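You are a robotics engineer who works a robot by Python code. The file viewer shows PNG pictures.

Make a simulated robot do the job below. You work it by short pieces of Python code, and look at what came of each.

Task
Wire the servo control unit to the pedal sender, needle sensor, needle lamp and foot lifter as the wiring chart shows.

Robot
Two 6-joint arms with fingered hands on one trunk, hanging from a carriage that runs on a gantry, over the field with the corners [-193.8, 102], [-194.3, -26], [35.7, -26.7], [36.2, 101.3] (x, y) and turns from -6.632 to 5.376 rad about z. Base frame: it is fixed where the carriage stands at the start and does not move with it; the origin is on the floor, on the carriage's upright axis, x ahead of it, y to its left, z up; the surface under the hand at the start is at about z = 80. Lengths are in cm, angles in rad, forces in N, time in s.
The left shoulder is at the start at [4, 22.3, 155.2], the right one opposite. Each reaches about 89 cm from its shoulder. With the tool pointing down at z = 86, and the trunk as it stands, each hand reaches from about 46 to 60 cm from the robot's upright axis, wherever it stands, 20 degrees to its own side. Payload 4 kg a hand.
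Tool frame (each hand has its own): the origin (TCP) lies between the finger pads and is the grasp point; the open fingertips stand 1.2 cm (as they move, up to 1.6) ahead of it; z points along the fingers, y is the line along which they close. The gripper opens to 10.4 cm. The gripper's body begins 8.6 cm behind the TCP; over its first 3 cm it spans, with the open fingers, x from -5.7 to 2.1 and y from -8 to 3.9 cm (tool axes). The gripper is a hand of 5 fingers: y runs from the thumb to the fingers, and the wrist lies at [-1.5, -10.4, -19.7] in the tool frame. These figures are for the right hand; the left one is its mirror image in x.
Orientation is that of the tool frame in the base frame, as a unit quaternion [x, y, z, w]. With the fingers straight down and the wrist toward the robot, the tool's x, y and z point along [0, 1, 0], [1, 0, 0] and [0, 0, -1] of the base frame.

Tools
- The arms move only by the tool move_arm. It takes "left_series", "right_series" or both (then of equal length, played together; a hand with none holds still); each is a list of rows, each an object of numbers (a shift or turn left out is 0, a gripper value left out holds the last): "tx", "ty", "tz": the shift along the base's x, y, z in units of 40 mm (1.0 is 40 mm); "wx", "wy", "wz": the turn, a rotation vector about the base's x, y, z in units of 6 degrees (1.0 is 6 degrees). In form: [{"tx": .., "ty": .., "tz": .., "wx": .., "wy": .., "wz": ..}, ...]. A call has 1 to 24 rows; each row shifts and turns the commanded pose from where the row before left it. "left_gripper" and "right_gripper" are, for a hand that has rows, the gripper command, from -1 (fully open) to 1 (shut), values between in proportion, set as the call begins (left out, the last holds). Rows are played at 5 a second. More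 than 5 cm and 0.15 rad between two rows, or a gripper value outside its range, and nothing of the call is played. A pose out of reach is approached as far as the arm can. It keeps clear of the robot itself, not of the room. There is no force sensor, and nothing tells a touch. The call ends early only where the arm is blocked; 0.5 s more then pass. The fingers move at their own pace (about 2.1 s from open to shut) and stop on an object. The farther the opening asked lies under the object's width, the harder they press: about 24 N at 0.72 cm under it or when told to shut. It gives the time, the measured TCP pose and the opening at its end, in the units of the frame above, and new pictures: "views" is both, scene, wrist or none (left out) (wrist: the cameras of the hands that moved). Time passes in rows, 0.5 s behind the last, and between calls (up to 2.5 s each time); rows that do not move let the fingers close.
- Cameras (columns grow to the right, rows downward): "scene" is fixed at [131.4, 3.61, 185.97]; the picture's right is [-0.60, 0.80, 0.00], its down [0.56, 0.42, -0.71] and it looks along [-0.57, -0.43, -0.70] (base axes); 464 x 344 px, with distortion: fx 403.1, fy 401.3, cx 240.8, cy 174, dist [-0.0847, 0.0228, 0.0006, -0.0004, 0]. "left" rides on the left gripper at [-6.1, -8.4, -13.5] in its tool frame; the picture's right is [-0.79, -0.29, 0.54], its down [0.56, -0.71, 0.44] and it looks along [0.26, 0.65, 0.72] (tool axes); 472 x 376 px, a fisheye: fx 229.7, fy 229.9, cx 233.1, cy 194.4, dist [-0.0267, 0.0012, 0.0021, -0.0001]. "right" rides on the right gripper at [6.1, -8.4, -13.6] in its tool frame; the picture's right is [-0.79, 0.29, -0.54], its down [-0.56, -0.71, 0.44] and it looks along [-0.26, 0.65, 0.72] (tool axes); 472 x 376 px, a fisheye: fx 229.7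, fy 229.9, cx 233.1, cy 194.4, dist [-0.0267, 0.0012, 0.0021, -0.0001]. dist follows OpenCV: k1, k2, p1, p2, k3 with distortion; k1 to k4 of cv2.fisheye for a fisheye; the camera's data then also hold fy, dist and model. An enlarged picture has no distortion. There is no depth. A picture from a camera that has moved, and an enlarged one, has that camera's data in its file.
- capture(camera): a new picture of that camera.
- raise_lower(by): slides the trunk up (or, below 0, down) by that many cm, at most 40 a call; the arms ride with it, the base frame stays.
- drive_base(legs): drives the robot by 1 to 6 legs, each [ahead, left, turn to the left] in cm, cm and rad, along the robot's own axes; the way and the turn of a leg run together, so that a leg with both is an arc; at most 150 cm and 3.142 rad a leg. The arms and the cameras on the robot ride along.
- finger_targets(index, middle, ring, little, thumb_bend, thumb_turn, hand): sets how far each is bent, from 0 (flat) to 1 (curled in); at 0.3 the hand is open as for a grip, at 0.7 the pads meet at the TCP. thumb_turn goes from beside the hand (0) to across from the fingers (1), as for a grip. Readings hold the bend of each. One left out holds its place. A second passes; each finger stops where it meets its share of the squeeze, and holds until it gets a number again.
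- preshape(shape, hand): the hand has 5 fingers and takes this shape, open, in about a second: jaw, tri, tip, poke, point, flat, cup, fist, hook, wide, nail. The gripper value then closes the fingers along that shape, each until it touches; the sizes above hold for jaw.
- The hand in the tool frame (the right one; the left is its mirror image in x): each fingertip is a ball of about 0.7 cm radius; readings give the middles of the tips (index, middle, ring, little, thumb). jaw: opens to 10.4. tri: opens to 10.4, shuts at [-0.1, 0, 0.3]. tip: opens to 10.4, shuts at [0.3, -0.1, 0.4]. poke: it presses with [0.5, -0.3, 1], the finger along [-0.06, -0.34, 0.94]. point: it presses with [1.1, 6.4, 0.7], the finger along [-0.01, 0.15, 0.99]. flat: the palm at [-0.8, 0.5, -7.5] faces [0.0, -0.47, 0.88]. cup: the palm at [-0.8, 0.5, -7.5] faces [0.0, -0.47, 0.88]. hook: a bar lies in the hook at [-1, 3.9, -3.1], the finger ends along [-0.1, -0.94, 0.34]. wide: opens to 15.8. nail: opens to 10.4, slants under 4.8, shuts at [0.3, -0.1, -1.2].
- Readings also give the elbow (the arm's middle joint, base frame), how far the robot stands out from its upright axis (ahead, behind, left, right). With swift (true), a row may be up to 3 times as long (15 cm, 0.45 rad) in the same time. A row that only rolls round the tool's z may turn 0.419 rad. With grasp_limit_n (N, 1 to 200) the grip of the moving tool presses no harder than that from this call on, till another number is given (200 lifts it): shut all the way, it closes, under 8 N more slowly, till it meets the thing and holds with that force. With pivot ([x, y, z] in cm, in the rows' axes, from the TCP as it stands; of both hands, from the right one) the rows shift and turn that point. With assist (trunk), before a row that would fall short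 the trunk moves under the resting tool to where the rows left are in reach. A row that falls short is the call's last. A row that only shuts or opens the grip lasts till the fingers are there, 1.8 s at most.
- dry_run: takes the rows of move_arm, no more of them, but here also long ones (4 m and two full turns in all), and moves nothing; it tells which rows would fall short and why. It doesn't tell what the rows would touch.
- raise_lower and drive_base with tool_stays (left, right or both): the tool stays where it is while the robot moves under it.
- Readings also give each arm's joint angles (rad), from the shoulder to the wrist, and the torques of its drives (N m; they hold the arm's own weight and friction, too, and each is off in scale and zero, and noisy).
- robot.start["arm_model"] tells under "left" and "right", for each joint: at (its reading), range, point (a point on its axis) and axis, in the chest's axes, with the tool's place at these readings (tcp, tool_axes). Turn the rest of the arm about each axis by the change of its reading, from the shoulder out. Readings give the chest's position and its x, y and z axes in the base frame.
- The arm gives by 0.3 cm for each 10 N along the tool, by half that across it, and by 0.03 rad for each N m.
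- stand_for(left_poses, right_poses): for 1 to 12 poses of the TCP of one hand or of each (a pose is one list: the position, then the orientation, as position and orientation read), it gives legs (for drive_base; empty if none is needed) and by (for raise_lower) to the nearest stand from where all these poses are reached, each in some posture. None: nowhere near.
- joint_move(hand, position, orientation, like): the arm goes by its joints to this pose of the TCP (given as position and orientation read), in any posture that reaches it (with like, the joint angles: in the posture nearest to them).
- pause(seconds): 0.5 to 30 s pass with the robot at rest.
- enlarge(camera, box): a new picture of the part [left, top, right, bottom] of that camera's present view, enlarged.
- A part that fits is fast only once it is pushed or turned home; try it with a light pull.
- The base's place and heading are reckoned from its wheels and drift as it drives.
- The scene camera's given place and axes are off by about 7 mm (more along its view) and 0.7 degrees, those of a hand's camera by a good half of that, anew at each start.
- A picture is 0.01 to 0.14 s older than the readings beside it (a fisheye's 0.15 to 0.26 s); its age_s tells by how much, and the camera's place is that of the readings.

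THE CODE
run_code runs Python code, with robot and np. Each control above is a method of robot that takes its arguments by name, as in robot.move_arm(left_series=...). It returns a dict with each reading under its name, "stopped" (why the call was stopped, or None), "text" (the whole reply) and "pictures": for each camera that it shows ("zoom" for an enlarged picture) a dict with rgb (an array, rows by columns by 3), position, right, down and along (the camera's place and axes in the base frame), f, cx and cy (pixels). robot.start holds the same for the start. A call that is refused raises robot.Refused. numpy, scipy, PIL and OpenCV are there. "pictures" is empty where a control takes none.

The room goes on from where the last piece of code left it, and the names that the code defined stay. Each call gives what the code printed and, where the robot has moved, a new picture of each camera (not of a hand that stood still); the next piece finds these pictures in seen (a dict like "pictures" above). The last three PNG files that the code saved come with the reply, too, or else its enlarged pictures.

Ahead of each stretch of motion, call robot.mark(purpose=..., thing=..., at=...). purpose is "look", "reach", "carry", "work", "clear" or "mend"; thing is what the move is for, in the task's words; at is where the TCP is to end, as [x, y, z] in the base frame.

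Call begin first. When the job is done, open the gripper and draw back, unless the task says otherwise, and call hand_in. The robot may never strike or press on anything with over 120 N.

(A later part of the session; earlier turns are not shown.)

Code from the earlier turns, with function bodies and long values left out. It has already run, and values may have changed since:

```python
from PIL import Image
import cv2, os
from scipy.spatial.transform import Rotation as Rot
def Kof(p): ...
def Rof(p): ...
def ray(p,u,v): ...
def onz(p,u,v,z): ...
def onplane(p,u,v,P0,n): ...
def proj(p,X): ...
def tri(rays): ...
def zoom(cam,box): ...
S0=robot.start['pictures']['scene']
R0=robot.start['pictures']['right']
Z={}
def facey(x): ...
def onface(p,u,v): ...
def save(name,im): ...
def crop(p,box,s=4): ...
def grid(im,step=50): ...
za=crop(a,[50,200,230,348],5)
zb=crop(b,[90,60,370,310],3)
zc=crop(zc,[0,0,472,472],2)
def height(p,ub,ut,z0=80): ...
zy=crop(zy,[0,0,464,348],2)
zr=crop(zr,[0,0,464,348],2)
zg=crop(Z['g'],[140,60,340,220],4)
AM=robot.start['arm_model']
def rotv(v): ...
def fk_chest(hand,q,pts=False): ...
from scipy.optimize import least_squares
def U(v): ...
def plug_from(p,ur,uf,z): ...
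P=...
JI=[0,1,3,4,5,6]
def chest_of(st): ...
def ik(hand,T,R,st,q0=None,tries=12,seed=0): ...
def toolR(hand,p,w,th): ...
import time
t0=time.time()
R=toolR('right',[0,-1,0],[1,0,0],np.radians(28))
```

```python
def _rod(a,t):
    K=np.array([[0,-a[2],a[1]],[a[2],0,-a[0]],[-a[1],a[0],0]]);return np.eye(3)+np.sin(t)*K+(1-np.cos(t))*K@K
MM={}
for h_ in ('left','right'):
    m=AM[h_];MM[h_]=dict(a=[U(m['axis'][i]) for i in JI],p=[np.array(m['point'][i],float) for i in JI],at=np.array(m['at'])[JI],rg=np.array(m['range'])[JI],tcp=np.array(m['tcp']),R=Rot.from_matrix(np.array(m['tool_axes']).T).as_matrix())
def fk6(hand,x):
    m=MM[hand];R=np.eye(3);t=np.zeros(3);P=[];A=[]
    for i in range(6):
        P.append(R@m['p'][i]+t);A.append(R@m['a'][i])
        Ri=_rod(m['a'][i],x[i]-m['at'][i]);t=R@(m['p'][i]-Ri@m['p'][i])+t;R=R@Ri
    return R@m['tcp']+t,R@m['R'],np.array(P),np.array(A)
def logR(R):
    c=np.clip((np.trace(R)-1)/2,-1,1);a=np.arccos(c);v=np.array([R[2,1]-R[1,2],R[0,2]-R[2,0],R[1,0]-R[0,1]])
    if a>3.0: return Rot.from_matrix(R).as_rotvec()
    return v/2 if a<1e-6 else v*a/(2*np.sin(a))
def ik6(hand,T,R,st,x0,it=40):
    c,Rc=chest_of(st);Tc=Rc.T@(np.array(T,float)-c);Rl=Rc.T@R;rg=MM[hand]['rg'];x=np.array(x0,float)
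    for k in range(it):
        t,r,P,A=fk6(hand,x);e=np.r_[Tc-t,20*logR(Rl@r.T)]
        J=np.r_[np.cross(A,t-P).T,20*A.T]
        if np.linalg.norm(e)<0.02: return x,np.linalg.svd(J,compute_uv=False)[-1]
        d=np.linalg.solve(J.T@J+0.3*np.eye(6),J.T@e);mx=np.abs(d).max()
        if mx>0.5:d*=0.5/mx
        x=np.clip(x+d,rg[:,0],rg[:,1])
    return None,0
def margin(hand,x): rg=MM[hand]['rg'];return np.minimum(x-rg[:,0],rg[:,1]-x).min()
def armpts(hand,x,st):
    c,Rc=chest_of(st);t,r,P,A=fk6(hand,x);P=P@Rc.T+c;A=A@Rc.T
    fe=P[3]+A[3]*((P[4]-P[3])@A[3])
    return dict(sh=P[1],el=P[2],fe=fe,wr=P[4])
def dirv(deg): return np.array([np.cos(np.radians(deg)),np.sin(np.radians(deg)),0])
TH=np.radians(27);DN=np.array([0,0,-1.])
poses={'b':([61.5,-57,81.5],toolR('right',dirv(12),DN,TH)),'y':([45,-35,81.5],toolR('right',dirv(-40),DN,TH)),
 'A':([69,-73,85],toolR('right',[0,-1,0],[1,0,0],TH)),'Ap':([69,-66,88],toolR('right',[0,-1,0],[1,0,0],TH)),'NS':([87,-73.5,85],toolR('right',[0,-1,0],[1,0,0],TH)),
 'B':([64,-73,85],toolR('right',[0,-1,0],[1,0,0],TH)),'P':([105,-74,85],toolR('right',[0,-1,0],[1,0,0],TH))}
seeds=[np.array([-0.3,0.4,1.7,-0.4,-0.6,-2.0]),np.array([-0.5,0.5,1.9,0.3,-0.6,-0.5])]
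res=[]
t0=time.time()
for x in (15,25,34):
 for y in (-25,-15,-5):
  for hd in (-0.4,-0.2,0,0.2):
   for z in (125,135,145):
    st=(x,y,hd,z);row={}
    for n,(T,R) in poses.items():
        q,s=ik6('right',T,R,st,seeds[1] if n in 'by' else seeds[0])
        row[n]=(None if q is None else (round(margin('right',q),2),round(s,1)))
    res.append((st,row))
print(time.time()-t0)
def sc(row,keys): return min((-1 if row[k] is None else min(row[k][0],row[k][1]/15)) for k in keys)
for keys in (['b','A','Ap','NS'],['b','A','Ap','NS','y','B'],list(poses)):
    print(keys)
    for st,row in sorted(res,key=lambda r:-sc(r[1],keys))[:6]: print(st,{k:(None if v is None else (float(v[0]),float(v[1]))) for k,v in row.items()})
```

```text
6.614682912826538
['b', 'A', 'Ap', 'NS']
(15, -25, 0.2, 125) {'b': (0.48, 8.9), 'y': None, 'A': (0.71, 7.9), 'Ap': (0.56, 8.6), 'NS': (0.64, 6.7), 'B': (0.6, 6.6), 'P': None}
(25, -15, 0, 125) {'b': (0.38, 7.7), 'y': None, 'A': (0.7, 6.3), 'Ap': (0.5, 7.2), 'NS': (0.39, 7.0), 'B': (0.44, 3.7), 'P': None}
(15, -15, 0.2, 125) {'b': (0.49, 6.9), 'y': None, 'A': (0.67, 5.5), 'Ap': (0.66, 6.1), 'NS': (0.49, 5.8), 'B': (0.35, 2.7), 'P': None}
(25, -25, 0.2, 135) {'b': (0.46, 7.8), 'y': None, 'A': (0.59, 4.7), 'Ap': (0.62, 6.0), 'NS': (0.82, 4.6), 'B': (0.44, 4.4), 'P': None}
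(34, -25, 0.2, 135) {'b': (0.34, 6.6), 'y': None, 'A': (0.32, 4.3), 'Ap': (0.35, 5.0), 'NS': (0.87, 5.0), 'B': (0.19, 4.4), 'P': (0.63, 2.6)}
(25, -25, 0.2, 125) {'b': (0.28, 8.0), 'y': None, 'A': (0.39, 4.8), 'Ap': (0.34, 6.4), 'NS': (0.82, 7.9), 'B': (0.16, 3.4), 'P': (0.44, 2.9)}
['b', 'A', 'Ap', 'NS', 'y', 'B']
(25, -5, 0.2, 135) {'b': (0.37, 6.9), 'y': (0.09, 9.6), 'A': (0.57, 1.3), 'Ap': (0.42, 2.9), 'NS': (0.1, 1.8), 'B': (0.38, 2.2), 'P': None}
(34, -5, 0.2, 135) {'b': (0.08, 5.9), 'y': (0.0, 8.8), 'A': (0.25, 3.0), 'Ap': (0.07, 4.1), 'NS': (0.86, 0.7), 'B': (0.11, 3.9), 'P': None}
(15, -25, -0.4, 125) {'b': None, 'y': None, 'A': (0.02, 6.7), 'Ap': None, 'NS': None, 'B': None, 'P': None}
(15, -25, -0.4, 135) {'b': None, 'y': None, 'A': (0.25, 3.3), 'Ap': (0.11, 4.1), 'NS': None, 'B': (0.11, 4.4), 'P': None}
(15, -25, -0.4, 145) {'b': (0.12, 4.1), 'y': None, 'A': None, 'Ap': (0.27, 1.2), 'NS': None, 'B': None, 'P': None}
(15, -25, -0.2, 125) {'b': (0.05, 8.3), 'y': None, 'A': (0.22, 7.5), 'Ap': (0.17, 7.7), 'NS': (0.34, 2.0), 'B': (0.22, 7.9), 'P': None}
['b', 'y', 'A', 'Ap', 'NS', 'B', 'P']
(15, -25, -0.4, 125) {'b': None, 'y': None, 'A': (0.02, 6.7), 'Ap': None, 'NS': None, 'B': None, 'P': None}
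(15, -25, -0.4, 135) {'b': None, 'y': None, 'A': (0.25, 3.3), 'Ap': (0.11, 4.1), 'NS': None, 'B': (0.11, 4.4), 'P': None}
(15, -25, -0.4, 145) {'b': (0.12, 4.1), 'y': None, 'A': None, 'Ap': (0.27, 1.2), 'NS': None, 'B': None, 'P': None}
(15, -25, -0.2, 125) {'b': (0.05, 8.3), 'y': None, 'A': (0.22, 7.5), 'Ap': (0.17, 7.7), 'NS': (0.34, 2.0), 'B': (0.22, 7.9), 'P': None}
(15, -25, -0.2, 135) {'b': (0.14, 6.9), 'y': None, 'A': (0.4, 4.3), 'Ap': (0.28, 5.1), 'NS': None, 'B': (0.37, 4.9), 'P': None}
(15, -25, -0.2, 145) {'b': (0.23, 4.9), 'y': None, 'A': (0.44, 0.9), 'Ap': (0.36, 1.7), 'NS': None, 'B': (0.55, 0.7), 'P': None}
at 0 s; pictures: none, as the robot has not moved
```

```python
L0=robot.start['pictures']['left']
print({k:v for k,v in L0.items() if k!='rgb'})
for n,u,z in [('foot a',(245,231),0),('foot b',(272,303),0),('chair leg',(311,131),0),('chair leg2',(360,105),0),('table leg',(396,138),0),('table corner',(369,20),78),('sew table',(62,337),76),('sew table2',(172,295),76),('chair seat',(300,60),45)]:
    print(n,onz(L0,*u,z))
for n,u,z in [('chair leg',(158,104),0),('chair top',(215,20),85),('tbl corner',(236,68),80),('foot',(14,115),0),('foot',(63,82),0)]:
    print(n,onz(R0,*u,z))
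print('washer',[onz(S0,*u,z) for u,z in [((375,122),85),((292,44),85),((428,42),85),((357,192),0)]])
save('l0.png',cv2.resize(L0['rgb'],None,fx=2,fy=2,interpolation=cv2.INTER_CUBIC))
save('s0.png',cv2.resize(S0['rgb'],None,fx=2,fy=2,interpolation=cv2.INTER_CUBIC))
for st in [(22,-22,0.1,130),(20,-24,0.1,128),(20,-22,0.1,132),(20,-24,0,130)]:
    print(st)
    for n,(T,R) in poses.items():
        q,s=ik6('right',T,R,st,seeds[1] if n in 'by' else seeds[0])
        if q is not None: print(' ',n,q,round(s,1),{k:v.round(0).tolist() for k,v in armpts('right',q,st).items()})
```

```text
{'position': array([ 50.81,  36.25, 121.56]), 'right': array([-0.288, -0.789, -0.543]), 'down': array([-0.706,  0.558, -0.436]), 'along': array([ 0.647,  0.258, -0.718]), 'f': 229.7, 'cx': 233.1, 'cy': 194.4, 'fy': 229.9, 'dist': array([-0.027,  0.001,  0.002, -0.   ]), 'model': 'fisheye', 'age_s': 0.218}
foot a [127.978  81.874   0.   ]
foot b [77.002 82.869  0.   ]
chair leg [166.918   6.091   0.   ]
chair leg2 [160.013 -37.293  -0.   ]
table leg [119.744 -34.875   0.   ]
table corner [126.325 -34.082  78.   ]
sew table [ 77.259 192.336  76.   ]
sew table2 [73.89  81.301 76.   ]
chair seat [182.689 -14.993  45.   ]
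chair leg [167.565   6.673   0.   ]
chair top [162.397  -0.388  85.   ]
tbl corner [127.98  -31.662  80.   ]
foot [78.938 82.611  0.   ]
foot [127.67   81.042   0.   ]
washer [array([ -7.721, -31.837,  85.   ]), array([-45.529, -95.652,  85.   ]), array([-95.491, -37.769,  85.   ]), array([-49.287, -41.018,   0.   ])]
(22, -22, 0.1, 130)
  b [-0.402  0.094  1.981 -0.59  -1.159  1.804] 8.6 {'sh': [28.0, -44.0, 130.0], 'el': [18.0, -48.0, 97.0], 'fe': [49.0, -44.0, 94.0], 'wr': [49.0, -49.0, 98.0]}
  A [-0.405  0.554  1.715 -0.35  -0.68  -1.961] 6.2 {'sh': [28.0, -44.0, 130.0], 'el': [21.0, -63.0, 102.0], 'fe': [50.0, -59.0, 91.0], 'wr': [52.0, -63.0, 95.0]}
  Ap [-0.369  0.362  1.902 -0.393 -0.862 -2.155] 7.4 {'sh': [28.0, -44.0, 130.0], 'el': [21.0, -57.0, 99.0], 'fe': [51.0, -51.0, 94.0], 'wr': [52.0, -56.0, 98.0]}
  NS [ 0.236  0.376  1.15  -0.224 -0.618 -2.378] 5.6 {'sh': [28.0, -44.0, 130.0], 'el': [40.0, -55.0, 100.0], 'fe': [70.0, -58.0, 92.0], 'wr': [70.0, -63.0, 95.0]}
  B [-0.586  0.62   1.791 -0.471 -0.655 -1.748] 5.5 {'sh': [28.0, -44.0, 130.0], 'el': [17.0, -65.0, 105.0], 'fe': [44.0, -60.0, 91.0], 'wr': [47.0, -63.0, 95.0]}
(20, -24, 0.1, 128)
  b [-0.323  0.017  2.    -0.625 -1.219  1.712] 8.7 {'sh': [26.0, -46.0, 128.0], 'el': [18.0, -47.0, 94.0], 'fe': [49.0, -44.0, 95.0], 'wr': [49.0, -49.0, 98.0]}
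  A [-0.338  0.506  1.774 -0.304 -0.777 -2.076] 7.1 {'sh': [26.0, -46.0, 128.0], 'el': [21.0, -63.0, 99.0], 'fe': [51.0, -59.0, 91.0], 'wr': [52.0, -63.0, 95.0]}
  Ap [-0.287  0.291  1.936 -0.382 -0.947 -2.267] 7.9 {'sh': [26.0, -46.0, 128.0], 'el': [21.0, -56.0, 96.0], 'fe': [51.0, -51.0, 95.0], 'wr': [52.0, -56.0, 98.0]}
  NS [ 0.291  0.34   1.166 -0.24  -0.684 -2.409] 6.1 {'sh': [26.0, -46.0, 128.0], 'el': [40.0, -56.0, 98.0], 'fe': [70.0, -58.0, 92.0], 'wr': [70.0, -63.0, 95.0]}
  B [-0.52   0.571  1.867 -0.392 -0.753 -1.9  ] 6.5 {'sh': [26.0, -46.0, 128.0], 'el': [16.0, -65.0, 101.0], 'fe': [45.0, -59.0, 91.0], 'wr': [47.0, -63.0, 95.0]}
(20, -22, 0.1, 132)
  b [-0.341  0.092  1.872 -0.601 -1.116  1.828] 8.5 {'sh': [26.0, -44.0, 132.0], 'el': [18.0, -48.0, 99.0], 'fe': [48.0, -44.0, 94.0], 'wr': [49.0, -49.0, 98.0]}
  A [-0.311  0.493  1.6   -0.359 -0.63  -2.021] 5.8 {'sh': [26.0, -44.0, 132.0], 'el': [21.0, -61.0, 102.0], 'fe': [50.0, -59.0, 91.0], 'wr': [52.0, -63.0, 95.0]}
  Ap [-0.296  0.325  1.789 -0.41  -0.808 -2.174] 7.0 {'sh': [26.0, -44.0, 132.0], 'el': [21.0, -55.0, 100.0], 'fe': [51.0, -51.0, 94.0], 'wr': [52.0, -56.0, 98.0]}
  NS [ 0.335  0.345  0.948 -0.29  -0.51  -2.352] 4.4 {'sh': [26.0, -44.0, 132.0], 'el': [41.0, -54.0, 102.0], 'fe': [70.0, -58.0, 92.0], 'wr': [70.0, -63.0, 95.0]}
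  B [-0.484  0.547  1.69  -0.459 -0.61  -1.839] 5.3 {'sh': [26.0, -44.0, 132.0], 'el': [17.0, -63.0, 105.0], 'fe': [45.0, -60.0, 91.0], 'wr': [47.0, -63.0, 95.0]}
(20, -24, 0, 130)
  b [-0.245 -0.091  1.879 -0.683 -1.105  1.621] 8.3 {'sh': [24.0, -46.0, 130.0], 'el': [19.0, -43.0, 96.0], 'fe': [50.0, -44.0, 95.0], 'wr': [49.0, -49.0, 98.0]}
  A [-0.182  0.335  1.666 -0.293 -0.719 -2.326] 6.7 {'sh': [24.0, -46.0, 130.0], 'el': [21.0, -58.0, 97.0], 'fe': [52.0, -58.0, 92.0], 'wr': [52.0, -63.0, 95.0]}
  Ap [-0.172  0.136  1.822 -0.4   -0.862 -2.453] 7.4 {'sh': [24.0, -46.0, 130.0], 'el': [21.0, -51.0, 96.0], 'fe': [52.0, -50.0, 95.0], 'wr': [52.0, -56.0, 98.0]}
  NS [ 0.424  0.212  0.96  -0.336 -0.567 -2.465] 4.8 {'sh': [24.0, -46.0, 130.0], 'el': [41.0, -54.0, 101.0], 'fe': [70.0, -58.0, 92.0], 'wr': [70.0, -63.0, 95.0]}
  B [-0.346  0.387  1.777 -0.338 -0.698 -2.211] 6.5 {'sh': [24.0, -46.0, 130.0], 'el': [16.0, -59.0, 99.0], 'fe': [46.0, -58.0, 91.0], 'wr': [47.0, -63.0, 95.0]}
at 0 s; pictures: l0.png, s0.png
```

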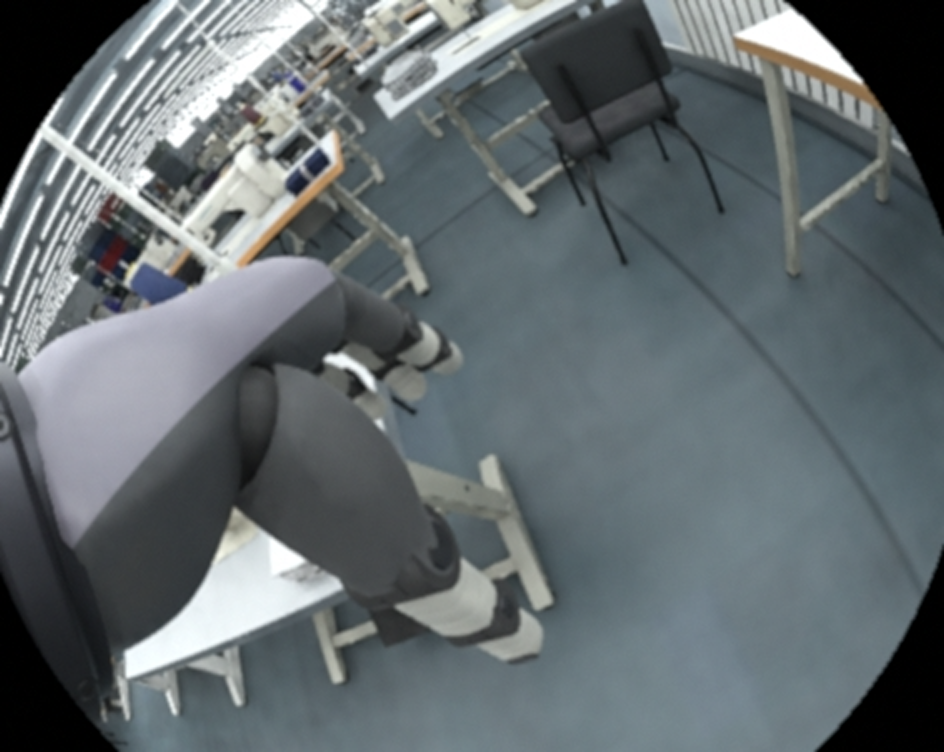

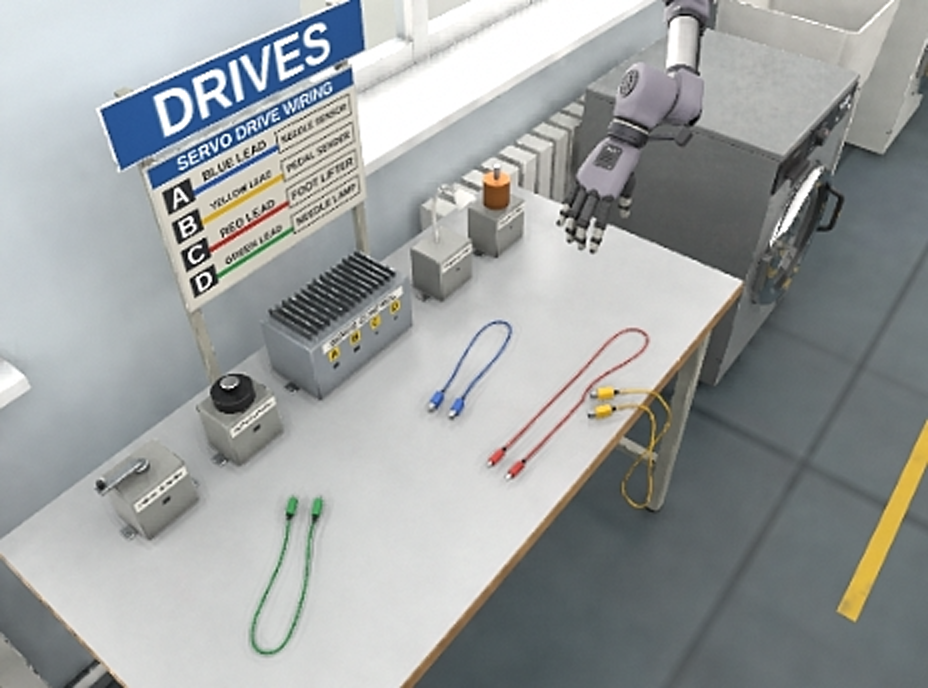

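```python
BOX={'table':([-2,-96,70],[128,-29.5,80]),'ctl':([49,-88.5,80],[73.8,-75.2,94.6]),'lampbox':([30.6,-84,80],[40.4,-74.8,89.6]),
 'lamp':([33,-81,89],[38,-76,104.5]),'shade':([32.9,-77,99],[37.9,-70,104.5]),'lift':([13,-84,80],[22.6,-74.6,89.7]),'coil':([14.7,-81.5,89],[20.7,-75.5,98.6]),
 'ns':([82.4,-85,80],[92,-75.6,92.5]),'ped':([100.3,-85,80],[112,-76,91.5]),'sign':([37,-96,80],[88,-90,140]),'wall':([-100,-130,0],[200,-97,250]),'washer':([-70,-100,0],[-6,-30,90])}
BL=np.array([b[0] for b in BOX.values()],float);BH=np.array([b[1] for b in BOX.values()],float);BN=list(BOX)
def spheres(hand,x,st):
    c,Rc=chest_of(st);t,r,P,A=fk6(hand,x);P=P@Rc.T+c;A=A@Rc.T;t=Rc@t+c;r=Rc@r
    fe=P[3]+A[3]*((P[4]-P[3])@A[3]);S=[]
    for s in np.linspace(0,1,7):S.append((*(P[1]+s*(P[2]-P[1])),6))
    for s in np.linspace(0,1,9):S.append((*(P[2]+s*(fe-P[2])),5.0 if (s<0.3 or s>0.8) else 3.5))
    S.append((*P[4],5.3));S.append((*P[5],4.3))
    sx=1 if hand=='right' else -1
    S.append((*(t+r@np.array([6.3*sx,-9.0,-14.3])),1.9))
    return np.array(S)
def clear(hand,x,st):
    S=spheres(hand,x,st);d=np.linalg.norm(np.maximum(np.maximum(BL[None]-S[:,None,:3],S[:,None,:3]-BH[None]),0),axis=2)-S[:,3:4]
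    d2=d[:-1];i,j=np.unravel_index(d2.argmin(),d2.shape);return d2[i,j],BN[j],i
rs=np.random.RandomState(1)
def search(hand,T,R,N=1500,cond=lambda q:True,seedlist=None):
    out=[]
    for k in range(N):
        st=(rs.uniform(-10,35),rs.uniform(-25,15),rs.uniform(-1.6,1.3),rs.uniform(115,160))
        s0=seedlist[k%len(seedlist)]
        q,s=ik6(hand,T,R,st,s0,it=25)
        if q is None or not cond(q):continue
        c=clear(hand,q,st);out.append((min(margin(hand,q),s/12,c[0]/10),st,q,s,c))
    out.sort(key=lambda o:-o[0]);return out
SL=[np.array([0,0.6,1.5,2.4,0.7,1.4]),np.array([0,0,1.5,1.0,-0.7,2.6]),np.array([0,0.8,1.2,1.5,0.7,2.0])]
for n in ('B','NS','P'):
    o=search('right',*poses[n],N=2000,cond=lambda q:q[3]+q[5]>0,seedlist=SL)
    print(n,len(o))
    for e in o[:8]:print('  %.2f'%e[0],np.round(e[1],2),e[2],round(e[3],1),e[4])
```

```text
B 111
  0.39 [ 28.43 -14.17   0.22 143.06] [-0.681  0.802  1.462  2.401  0.453  1.994] 4.7 (np.float64(6.1979967513113055), 'ctl', np.int64(17))
  0.38 [ 14.8  -22.85   0.59 145.78] [-0.659  0.732  1.326  2.478  0.624  2.131] 6.0 (np.float64(6.193316631283932), 'ctl', np.int64(17))
  0.36 [ 32.01   7.33  -0.54 129.88] [ 0.52   0.456  0.883  0.887 -0.625  2.512] 4.4 (np.float64(6.200309494546755), 'ctl', np.int64(17))
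  0.35 [ 31.47  -7.47  -0.84 135.76] [ 0.456 -0.047  0.959  0.467 -0.58   2.493] 5.5 (np.float64(6.201304730683387), 'ctl', np.int64(17))
  0.33 [ 28.3   -3.38   0.17 136.29] [-0.801  1.095  1.411  2.372  0.375  2.322] 4.0 (np.float64(6.194340556287938), 'ctl', np.int64(17))
  0.33 [ 24.19 -22.01   0.61 152.25] [-0.629  0.484  1.095  1.952  0.57   2.496] 3.9 (np.float64(6.192981281003566), 'ctl', np.int64(17))
  0.32 [ 25.98 -23.62   0.63 147.93] [-0.833  0.542  1.396  2.161  0.706  2.368] 5.7 (np.float64(6.195273928446622), 'ctl', np.int64(17))
  0.31 [ 17.84 -18.96   0.61 150.15] [-0.57   0.613  1.041  2.105  0.486  2.427] 3.7 (np.float64(6.193077399167319), 'ctl', np.int64(17))
NS 31
  0.38 [ 29.41 -18.8    0.78 144.41] [-0.679  0.818  1.023  2.456  0.478  2.432] 4.6 (np.float64(5.69540665584672), 'ctl', np.int64(17))
  0.36 [ 32.88 -20.51   0.73 144.3 ] [-0.733  0.814  1.197  2.5    0.579  2.346] 5.6 (np.float64(5.697288109896831), 'ctl', np.int64(17))
  0.28 [ 30.87 -24.14   0.95 144.25] [-0.874  0.763  1.191  2.511  0.673  2.552] 6.3 (np.float64(5.695609344288941), 'ctl', np.int64(17))
  0.26 [ 34.17 -12.27   0.78 141.65] [-0.869  0.839  1.061  2.268  0.49   2.74 ] 4.3 (np.float64(5.703199602764694), 'ctl', np.int64(17))
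  0.21 [ 25.13  -9.65   0.7  138.47] [-0.597  0.976  0.815  2.435  0.224  2.481] 2.5 (np.float64(5.6960721588290495), 'ctl', np.int64(17))
  0.19 [ 19.03 -24.71   0.94 146.23] [-0.373  0.775  0.58   2.4    0.305  2.43 ] 2.2 (np.float64(5.705488832818527), 'ctl', np.int64(17))
  0.19 [ 14.97 -21.75   1.18 137.56] [-0.867  0.881  0.709  2.576  0.32   2.816] 3.3 (np.float64(5.69684939403204), 'ctl', np.int64(17))
  0.17 [ 31.75  -1.15   0.53 134.12] [-0.687  1.082  0.923  2.23   0.186  2.695] 2.0 (np.float64(5.697550078781545), 'ctl', np.int64(17))
P 1
  0.18 [ 34.33 -21.82   0.98 140.19] [-0.626  0.925  0.721  2.681  0.303  2.421] 3.3 (np.float64(5.593112106037929), 'ns', np.int64(17))
at 0 s; pictures: none, as the robot has not moved
```

```python
from scipy.optimize import minimize
F2=np.array([-0.6,0.7,1.4,2.4,0.6,2.0]);F2p=np.array([-0.6,0.4,1.7,2.4,1.0,-0.5])
def evalst(hand,st,plist,verbose=False):
    w=9
    for n,T,R,s0 in plist:
        q,s=ik6(hand,T,R,st,s0,it=30)
        if q is None:
            w=min(w,-1)
            if verbose:print('  ',n,None)
            continue
        c=clear(hand,q,st);w=min(w,margin(hand,q),s/12,c[0]/10)
        if verbose:print('  ',n,q,round(s,1),round(c[0],1),c[1],{k:v.round(0).tolist() for k,v in armpts(hand,q,st).items()})
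    return w
def optst(hand,plist,st0,N=250,sig=(4,4,0.15,4)):
    best=np.array(st0,float);bw=evalst(hand,best,plist)
    for k in range(N):
        c=best+rs.randn(4)*np.array(sig)*(1.0 if (k<N/2 or bw<0) else 0.35)
        c[0]=min(c[0],35);c[1]=max(c[1],-25.5);c[3]=min(c[3],162)
        w=evalst(hand,c,plist)
        if w>bw:best,bw=c,w
    print('stand',best,'score %.2f'%bw);evalst(hand,best,plist,True);return best
def PL(n,s0): return (n,poses[n][0],poses[n][1],s0)
t0=time.time()
optst('right',[PL('P',F2)],(34.3,-22,0.98,140))
optst('right',[PL('b',F2p),PL('A',F2),PL('Ap',F2),PL('NS',F2)],(30,-20,0.6,144))
for n in ('b','y'):
    o=search('right',*poses[n],N=500,cond=lambda q:q[3]>1.0 and q[4]>0,seedlist=[F2p])
    print(n,len(o))
    for e in o[:6]:print('  %.2f'%e[0],np.round(e[1],2),e[2],round(e[3],1),e[4])
print(time.time()-t0)
```

```text
stand [ 35.    -25.5     1.163 141.911] score 0.29
   P [-0.741  0.815  0.703  2.564  0.373  2.692] 3.5 5.6 ns {'sh': [57.0, -31.0, 142.0], 'el': [75.0, -53.0, 122.0], 'fe': [92.0, -59.0, 98.0], 'wr': [88.0, -64.0, 95.0]}
stand [ 33.79  -25.5     0.496 149.522] score 0.36
   b [-0.771  0.272  1.689  2.419  0.985 -0.489] 8.1 10.2 table {'sh': [48.0, -43.0, 150.0], 'el': [34.0, -61.0, 124.0], 'fe': [54.0, -50.0, 102.0], 'wr': [49.0, -49.0, 98.0]}
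   A [-0.736  0.477  1.407  2.098  0.644  2.215] 5.1 6.2 ctl {'sh': [48.0, -43.0, 150.0], 'el': [39.0, -66.0, 125.0], 'fe': [56.0, -61.0, 99.0], 'wr': [52.0, -63.0, 95.0]}
   Ap [-0.784  0.427  1.655  2.231  0.778  1.976] 6.5 10.8 table {'sh': [48.0, -43.0, 150.0], 'el': [37.0, -65.0, 125.0], 'fe': [56.0, -55.0, 103.0], 'wr': [52.0, -56.0, 98.0]}
   NS [-0.323  0.615  1.067  2.43   0.463  1.895] 4.3 5.7 ctl {'sh': [48.0, -43.0, 150.0], 'el': [52.0, -64.0, 122.0], 'fe': [74.0, -63.0, 100.0], 'wr': [70.0, -63.0, 95.0]}
b 49
  0.46 [ 31.72 -21.2    0.22 157.51] [-0.395  0.242  1.217  2.284  0.659 -0.614] 5.5 (np.float64(10.180666578311612), 'table', np.int64(17))
  0.41 [ 23.34 -18.76   0.65 158.2 ] [-0.47   0.397  1.019  2.453  0.705 -0.221] 5.8 (np.float64(10.188708068247632), 'table', np.int64(17))
  0.40 [ 26.36 -24.41  -0.26 150.58] [-0.143  0.01   1.345  2.458  0.624 -1.424] 6.0 (np.float64(10.179942048030593), 'table', np.int64(17))
  0.30 [ 20.54 -12.57   0.09 155.3 ] [-0.043  0.375  0.929  2.565  0.498 -0.971] 4.8 (np.float64(10.179443664144838), 'table', np.int64(17))
  0.25 [ 34.03 -24.31   0.92 152.07] [-0.898  0.209  1.472  2.398  0.992  0.   ] 7.9 (np.float64(10.179300537401911), 'table', np.int64(17))
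  0.24 [  8.76 -21.44   0.06 148.17] [ 0.143  0.239  1.074  2.625  0.772 -1.239] 7.2 (np.float64(10.18061646890541), 'table', np.int64(17))
y 108
  0.53 [ 33.39  13.23  -0.47 156.84] [-0.104  0.129  1.07   2.319  0.901 -0.642] 6.6 (np.float64(11.117398407620403), 'table', np.int64(17))
  0.45 [ 32.5    1.88  -0.12 147.78] [-0.559  0.084  1.74   2.41   1.328 -0.556] 9.3 (np.float64(11.118143661256966), 'table', np.int64(17))
  0.44 [ 15.45   4.41  -0.16 154.3 ] [ 0.043  0.036  1.023  2.332  1.205 -0.512] 7.0 (np.float64(11.118335687579275), 'table', np.int64(17))
  0.42 [ 34.88   7.02  -0.53 150.84] [-0.324  0.023  1.507  2.304  1.039 -0.84 ] 8.1 (np.float64(11.120388400718323), 'table', np.int64(17))
  0.40 [ 34.69  -2.8    0.06 156.6 ] [-0.493  0.001  1.324  2.314  1.195 -0.184] 8.3 (np.float64(11.117273565459325), 'table', np.int64(17))
  0.39 [ -5.4   12.66  -0.12 140.56] [ 0.559  0.151  0.754  2.47   1.337 -0.746] 4.8 (np.float64(11.119769271625099), 'table', np.int64(17))
10.626836061477661
at 0 s; pictures: none, as the robot has not moved
```

```python
LAST=dict(robot.start)
def upd(r,show=True):
    global LAST
    LAST=r
    if r.get('stopped'):print('STOPPED',r['stopped'])
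    return r
def stand(r=None):
    r=r or LAST;x,y,h=r['robot x, y, heading'];c=r['chest position'];ax=np.array(r['chest axes'])
    return (c[0],c[1],float(np.arctan2(ax[0][1],ax[0][0])),c[2])
def pose(hand,r=None):
    r=r or LAST;return np.array(r[hand+'_position'],float),Rot.from_quat(r[hand+'_orientation']).as_matrix()
def qnow(hand): return np.array(LAST[hand+'_joint angles'])[JI]
def leg_to(x,y,h):
    x0,y0,h0=LAST['robot x, y, heading'];t=h-h0;d=rotv([0,0,-h0])[:2,:2]@np.array([x-x0,y-y0])
    V=np.eye(2) if abs(t)<1e-4 else np.array([[np.sin(t)/t,-(1-np.cos(t))/t],[(1-np.cos(t))/t,np.sin(t)/t]])
    a=np.linalg.solve(V,d);return [float(a[0]),float(a[1]),float(t)]
robot.mark(purpose='reach',thing='blue lead, first plug',at=[61.5,-58.5,81.5])
leg=leg_to(33.5,-25,0.5);print(leg)
r=upd(robot.drive_base(legs=[leg]))
r=upd(robot.preshape(shape='tip',hand='right'))
print(r['text'])
```

```text
[26.49518768314768, -32.65926866929161, 0.495]
t: 3.6
left_position: [63.83, 41.75, 108.09]
left_orientation: [0.501, 0.865, 0.0, -0.001]
left_opening: 10.37
left_shape: jaw
left_bend: [0.3, 0.3, 0.3, 0.3, 0.3, 0.98]
left_fingertips: [[-1.11, 5.84, 0.28], [0.95, 5.9, 0.37], [3.19, 5.92, 0.04], [5.53, 5.48, -1.81], [-0.05, -5.85, 0.23]]
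left_joint angles: [0.37, 0.356, 0.0, 1.344, 0.389, -1.082, -0.089]
left_joint torques: [15.66, 7.88, 0.02, 7.2, -0.43, 0.76, 0.06]
left_elbow: [32.56, 14.48, 126.57]
right_position: [84.79, -47.31, 108.13]
right_orientation: [0.502, 0.865, 0.0, 0.0]
right_opening: 9.9
right_shape: tip
right_bend: [0.32, 0.9, 0.92, 0.92, 0.3, 0.98]
right_fingertips: [[1.1, 5.74, 0.34], [-0.91, -0.28, -4.33], [-2.62, -0.85, -5.03], [-4.22, -1.01, -5.63], [0.0, -6.01, 0.21]]
right_joint angles: [-0.787, 1.084, 0.0, 2.04, 0.236, -0.546, 0.876]
right_joint torques: [3.24, 5.28, 0.86, 3.73, -0.93, 0.58, -0.11]
right_elbow: [55.0, -72.88, 141.68]
trunk travel left (down, up): [-72.5, 7.5]
robot x, y, heading: [33.4, -24.2, 0.519]
stands out: [66.8, 12.6, 48.7, 60.6]
chest position: [33.46, -24.57, 155.24]
chest axes: [[0.8682, 0.4962, 0.0], [-0.4962, 0.8682, 0.0], [0.0, 0.0, 1.0]]
at 4 s; pictures: scene, right, left
```

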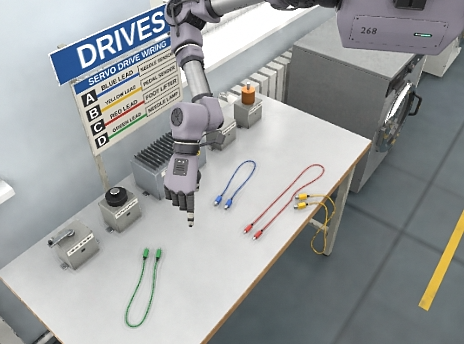

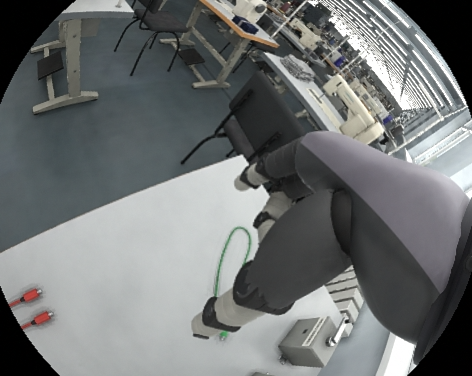

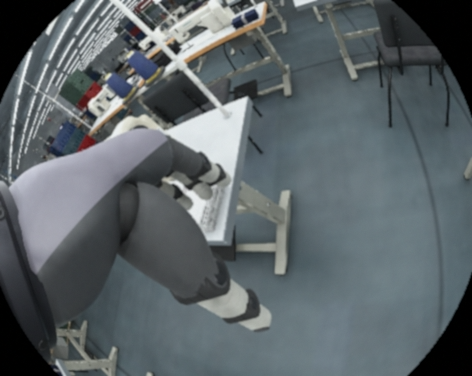

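```python
V1=dict(seen)  # views after the drive
def full7(x): q=np.zeros(7);q[JI]=x;return q.tolist()
def quat(R): return Rot.from_matrix(R).as_quat().tolist()
Rg=toolR('right',dirv(12.6),DN,TH)
Tg=np.array([61.3,-58.9,81.4])
st=stand();print(st)
T1=Tg+np.array([0,0,17.])
q1,s=ik6('right',T1,Rg,st,F2p);print(q1,s)
q0=qnow('right');c,Rc=chest_of(st)
for a_ in np.linspace(0,1,9):
    q=q0+a_*(q1-q0);t,r_,P,A=fk6('right',q);print((Rc@t+c).round(1),(Rc@r_)[:,2].round(2),clear('right',q,st))
st2=(st[0],st[1],st[2],st[3]-7)
evalst('right',st2,[('pre',T1-[0,0,7],Rg,F2p),('b',Tg,Rg,F2p),PL('A',F2),PL('Ap',F2),PL('NS',F2)],True)
```

```text
(33.46, -24.57, 0.5192205356202041, 155.24)
[-1.045  0.567  2.102  2.631  1.237 -0.403] 8.219142522017597
[ 84.7 -47.4 108.1] [ 0. -0. -1.] (np.float64(11.137843506689446), 'sign', np.int64(6))
[ 80.4 -43.3 107. ] [-0.12  0.29 -0.95] (np.float64(11.10967957709984), 'sign', np.int64(6))
[ 78.1 -40.2 107.9] [-0.12  0.56 -0.82] (np.float64(11.236610520258722), 'sign', np.int64(6))
[ 77.8 -39.3 109.3] [ 0.    0.75 -0.66] (np.float64(11.479576078150217), 'sign', np.int64(6))
[ 78.4 -41.  110. ] [ 0.22  0.82 -0.53] (np.float64(11.826580495132944), 'sign', np.int64(6))
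[ 78.4 -45.1 108.9] [ 0.46  0.74 -0.49] (np.float64(12.280185227515062), 'sign', np.int64(6))
[ 76.1 -50.5 105.9] [ 0.63  0.55 -0.55] (np.float64(12.842494488224375), 'sign', np.int64(6))
[ 70.4 -55.6 101.9] [ 0.63  0.31 -0.71] (np.float64(13.515106954472145), 'sign', np.int64(6))
[ 61.3 -58.9  98.4] [ 0.44  0.1  -0.89] (np.float64(14.301207550074142), 'sign', np.int64(6))
   pre [-1.045  0.567  2.102  2.631  1.237 -0.403] 8.2 14.3 sign {'sh': [48.0, -42.0, 148.0], 'el': [37.0, -70.0, 131.0], 'fe': [54.0, -52.0, 112.0], 'wr': [49.0, -51.0, 108.0]}
   b [-0.834  0.358  1.713  2.475  0.985 -0.427] 8.2 10.1 table {'sh': [48.0, -42.0, 148.0], 'el': [35.0, -63.0, 124.0], 'fe': [54.0, -52.0, 102.0], 'wr': [49.0, -51.0, 98.0]}
   A [-0.787  0.518  1.447  2.141  0.671  2.239] 5.5 6.2 ctl {'sh': [48.0, -42.0, 148.0], 'el': [40.0, -66.0, 125.0], 'fe': [57.0, -61.0, 99.0], 'wr': [52.0, -63.0, 95.0]}
   Ap [-0.833  0.476  1.695  2.268  0.813  2.009] 6.9 10.8 table {'sh': [48.0, -42.0, 148.0], 'el': [38.0, -66.0, 125.0], 'fe': [56.0, -55.0, 103.0], 'wr': [52.0, -56.0, 98.0]}
   NS [-0.382  0.663  1.113  2.487  0.484  1.914] 4.7 5.7 ctl {'sh': [48.0, -42.0, 148.0], 'el': [52.0, -64.0, 122.0], 'fe': [74.0, -63.0, 100.0], 'wr': [70.0, -63.0, 95.0]}
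at 4 s; pictures: none, as the robot has not moved
```

```python
T1=Tg+np.array([0,0,14.])
q1,s=ik6('right',T1,Rg,st,F2p);print(q1)
robot.mark(purpose='reach',thing='blue lead, first plug',at=Tg.tolist())
r=upd(robot.joint_move(hand='right',position=T1.tolist(),orientation=quat(Rg),like=full7(q1)))
def brief(hand,r=None):
    r=r or LAST
    print('t',r['t'],'pos',r[hand+'_position'],'open',r[hand+'_opening'],'q',qnow(hand),'chest',r['chest position'],'stopped',r['stopped'])
    print(' tips',r[hand+'_fingertips'],'bend',r[hand+'_bend'],'tau',r[hand+'_joint torques'])
brief('right')
```

```text
[-0.985  0.492  1.993  2.587  1.156 -0.429]
t 7.0 pos [61.32, -59.05, 95.29] open 9.9 q [-0.986  0.494  1.995  2.588  1.161 -0.429] chest [33.47, -24.57, 155.2] stopped None
 tips [[1.1, 5.74, 0.34], [-1.01, -0.3, -4.78], [-2.53, -0.7, -5.52], [-4.16, -0.99, -6.2], [0.0, -5.98, 0.15]] bend [0.32, 0.93, 0.95, 0.96, 0.3, 0.98] tau [-5.61, 2.11, 0.84, 4.05, -0.16, 0.4, -0.12]
at 7 s; pictures: scene, right
```

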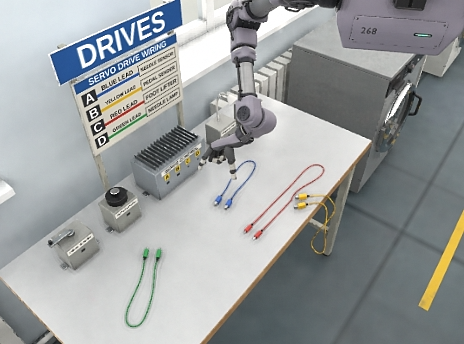

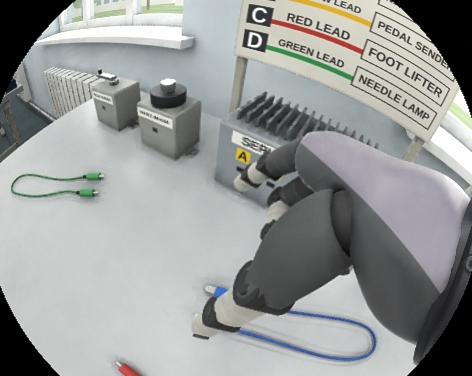

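```python
LM={'A':([68.97,-75.42,84.93],'dark'),'B':([63.79,-75.34,84.93],'dark'),'C':([58.65,-75.25,84.93],'dark'),'D':([53.53,-75.17,84.93],'dark'),
 'lamp':([35.43,-74.87,84.93],'dark'),'lift':([17.7,-74.58,84.93],'dark'),'ped':([105.1,-76.02,84.93],'dark'),'ns':([87.1,-75.72,84.93],'dark'),
 'lA':([68.97,-75.42,87.5],'yl'),'lB':([63.79,-75.34,87.5],'yl'),'lC':([58.65,-75.25,87.5],'yl'),'lD':([53.53,-75.17,87.5],'yl'),
 'g1':([92.73,-62.64,80.7],'green'),'g2':([90.46,-59.31,80.7],'green'),'r1':([65.68,-39.12,80.7],'red'),'r2':([65.6,-43.1,80.7],'red'),
 'b1':([60.4,-55.25,80.8],'blue'),'b2':([61.3,-59.1,80.8],'blue'),'y1':([42.3,-36.4,80.8],'yellow'),'y2':([46.2,-34.6,80.8],'yellow')}
LM={k:[np.array(v[0],float),v[1]] for k,v in LM.items()}
def cmask(rgb,kind):
    f=rgb.astype(float);R_,G,B=f[...,0],f[...,1],f[...,2];s=f.sum(2)+30
    v={'yl':(np.minimum(R_,G)-B)/s,'yellow':(np.minimum(R_,G)-B)/s,'green':(G-np.maximum(R_,B))/s,'red':(R_-np.maximum(G,B))/s,'blue':(B-R_)/s}[kind]
    hi=np.percentile(v,99.3);lo=np.median(v)
    return (v>max(0.05,lo+0.4*(hi-lo))).astype(np.uint8)
def zoom_at(cam,X,half,cur=None):
    cur=cur or robot.capture(camera=cam)['pictures'][cam]
    uv=proj(cur,X)[0];dist=np.linalg.norm(np.array(X)-cur['position']);hp=max(half/dist*cur['f'],8)
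    H,W=cur['rgb'].shape[:2]
    if not(3<uv[0]<W-3 and 3<uv[1]<H-3) or (np.array(X)-cur['position'])@cur['along']<0: return None
    return zoom(cam,[max(uv[0]-hp,0),max(uv[1]-hp,0),min(uv[0]+hp,W),min(uv[1]+hp,H)])
def detect(z,X,kind):
    rgb=z['rgb'];uv=proj(z,X)[0];ppc=z['f']/((np.array(X)-z['position'])@z['along'])
    if kind=='dark':
        g=cv2.GaussianBlur(rgb.astype(np.float32).mean(2),(0,0),1.0)
        yy,xx=np.mgrid[:g.shape[0],:g.shape[1]];w=np.hypot(xx-uv[0],yy-uv[1])<1.3*ppc
        if w.sum()<10:return None
        lo=np.percentile(g[w],0.5);bg=np.percentile(g[w],60);m=(g<(lo+bg)/2).astype(np.uint8);amin,amax=0.02,1.4
    else:
        m=cmask(cv2.GaussianBlur(rgb,(0,0),1.0),kind);amin,amax=0.8,7
        if kind!='yl':
            k=max(3,int(0.6*ppc))|1;mo=cv2.morphologyEx(m,cv2.MORPH_OPEN,cv2.getStructuringElement(cv2.MORPH_ELLIPSE,(k,k)))
            k=max(3,int(0.15*ppc))|1;m=m&cv2.dilate(mo,np.ones((k,k),np.uint8))
    cs,_=cv2.findContours(m,cv2.RETR_EXTERNAL,cv2.CHAIN_APPROX_NONE);best=None
    for c in cs:
        h=cv2.convexHull(c);M=cv2.moments(h)
        if not amin<M['m00']/ppc**2<amax:continue
        p=np.array([M['m10'],M['m01']])/M['m00'];d=np.linalg.norm(p-uv)/ppc
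        if d<2.2 and(best is None or d<best[0]):best=(d,p,h)
    return best
def montage(ims,name,cols=4,size=240):
    ims=[cv2.resize(i,(size,int(size*i.shape[0]/i.shape[1])),interpolation=cv2.INTER_AREA) for i in ims]
    hh=max(i.shape[0] for i in ims);rows=(len(ims)+cols-1)//cols;M=np.zeros((rows*hh,cols*size,3),np.uint8)
    for k,i in enumerate(ims):M[(k//cols)*hh:(k//cols)*hh+i.shape[0],(k%cols)*size:(k%cols+1)*size]=i
    save(name,M)
OBS=[];VIEWS=[];EPOCH=1
def newview(cam,r=None,epoch=None):
    v=dict(cam=cam,epoch=EPOCH if epoch is None else epoch)
    if cam!='scene': v['T'],v['R']=pose(cam,r)
    VIEWS.append(v);return len(VIEWS)-1
def survey(cam,names,vid,fn,zs=None,pred=None):
    ims=[];cur=None if zs else robot.capture(camera=cam)['pictures'][cam]
    for n in names:
        X,kind=LM[n]
        if pred: X=pred(X)
        z=zs[n] if zs else zoom_at(cam,X,3.2,cur)
        if z is None:continue
        b=detect(z,X,kind);im=z['rgb'].copy()
        if b is not None:
            cv2.polylines(im,[b[2]],True,(255,0,255),1);cv2.drawMarker(im,tuple(int(round(t)) for t in b[1]),(255,255,255),0,12,1)
            o,d=ray(z,*b[1]);OBS.append(dict(v=vid,n=n,o=o,d=d))
        cv2.putText(im,n+('' if b is not None else ' ?'),(5,35),0,1.2,(255,0,255),2);ims.append(im)
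    if ims:montage(ims,fn,cols=5 if len(ims)>8 else 4,size=200 if len(ims)>8 else 240)
def drop(vid,*names):
    global OBS
    OBS=[o for o in OBS if not(o['v']==vid and o['n'] in names)]
vs=newview('scene',epoch=0);survey('scene',list(LM),vs,'m1.png')
v2=newview('right');survey('right',['A','lA','ns','ped','g1','g2','r2'],v2,'m2.png')
v0=newview('right',robot.start,0);survey('right',['y1','y2','r1','r2','b1','b2','lamp','lift'],v0,'m3.png',zs={'y1':Z['ry'],'y2':Z['ry'],'r1':Z['rbr'],'r2':Z['rbr'],'b1':zc,'b2':zc,'lamp':robot.start['pictures']['right'] and c if False else None,'lift':None})
print(vs,v2,v0)
```

```text
0 1 2
at 7 s; pictures: m1.png, m2.png, m3.png
```

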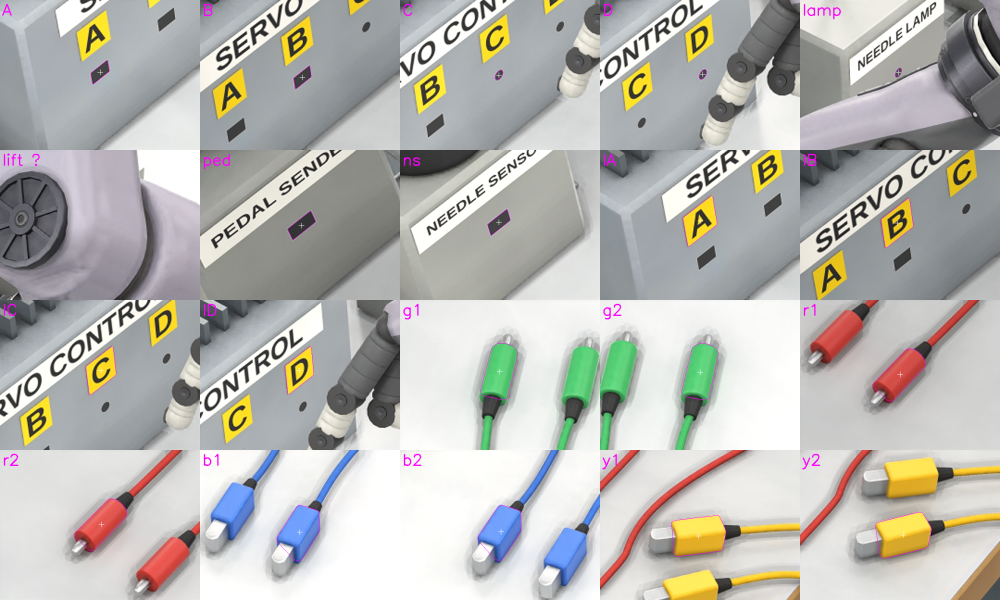

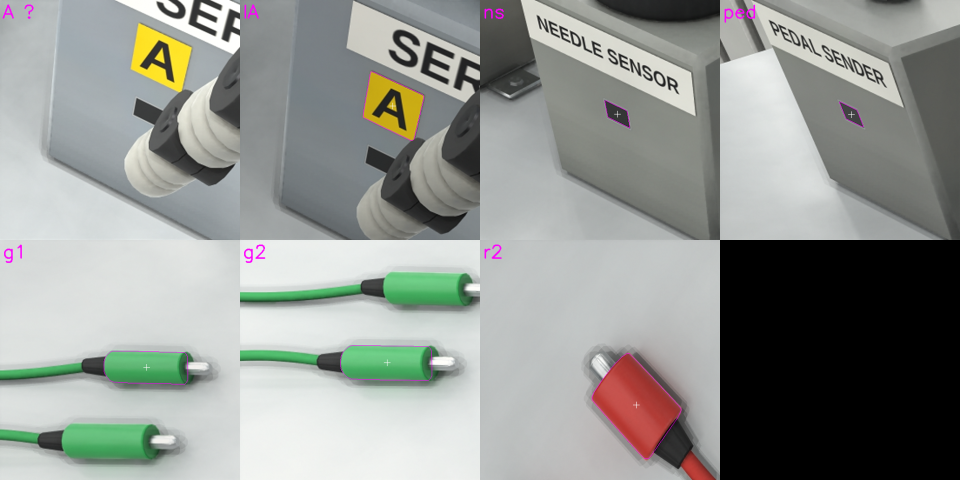

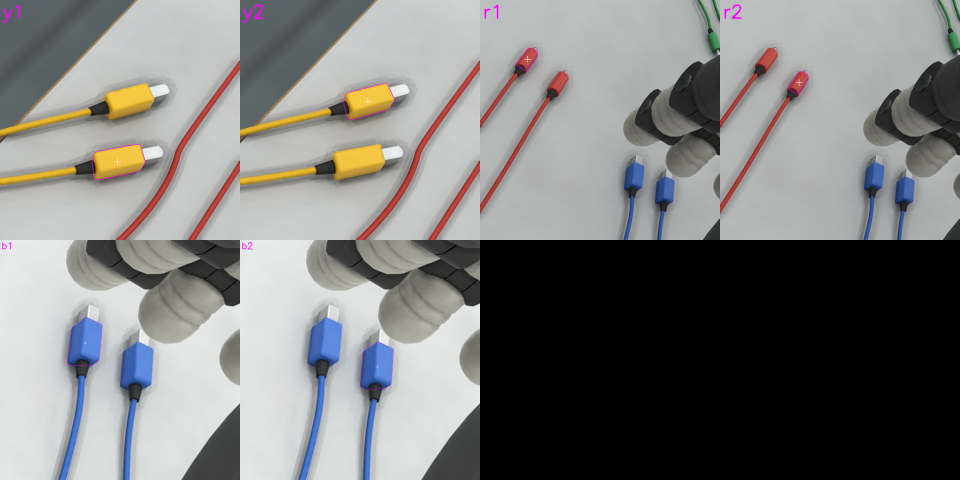

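```python
print(sorted(os.listdir('pics'))[:30])
im=Image.open('pics/021_zoom.png');print(im.info)
def tipsW(hand,r=None):
    T,R=pose(hand,r);return T+np.array((r or LAST)[hand+'_fingertips'])@R.T
def circ(z,X,rad,im,col=(255,0,255)):
    uv=proj(z,X)[0];rr=rad*z['f']/((np.array(X)-z['position'])@z['along'])
    cv2.circle(im,(int(uv[0]*16),int(uv[1]*16)),int(rr*16),col,1,cv2.LINE_AA,4);return uv,rr
tw=tipsW('right');TZ={}
ims=[]
for cam in ('scene','right'):
    for i in (0,4):
        z=zoom_at(cam,tw[i],2.5);im=z['rgb'].copy();print(cam,i,circ(z,tw[i],0.7,im),im.shape);TZ[cam,i]=z
        ims.append(grid(im))
W=np.zeros((348+472,944,3),np.uint8);W[:348,:464]=ims[0];W[:348,472:936]=ims[1];W[348:,:472]=ims[2];W[348:,472:]=ims[3]
save('tips.png',W)
```

```text
['000_left.json', '000_left.png', '000_right.json', '000_right.png', '000_scene.json', '000_scene.png', '001_left.json', '001_left.png', '001_right.json', '001_right.png', '001_scene.json', '001_scene.png', '002_zoom.json', '002_zoom.png', '003_zoom.json', '003_zoom.png', '004_zoom.json', '004_zoom.png', '005_zoom.json', '005_zoom.png', '006_zoom.json', '006_zoom.png', '007_zoom.json', '007_zoom.png', '008_zoom.json', '008_zoom.png', '009_zoom.json', '009_zoom.png', '010_zoom.json', '010_zoom.png']
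{}
scene 0 (array([225.142, 166.458]), np.float64(31.72717702352619)) (348, 464, 3)
scene 4 (array([239.07 , 169.249]), np.float64(32.351742236341074)) (348, 464, 3)
right 0 (array([237.377, 236.223]), np.float64(60.059750409833285)) (472, 472, 3)
right 4 (array([254.754, 201.333]), np.float64(51.54047614794082)) (472, 472, 3)
at 7 s; pictures: tips.png
```

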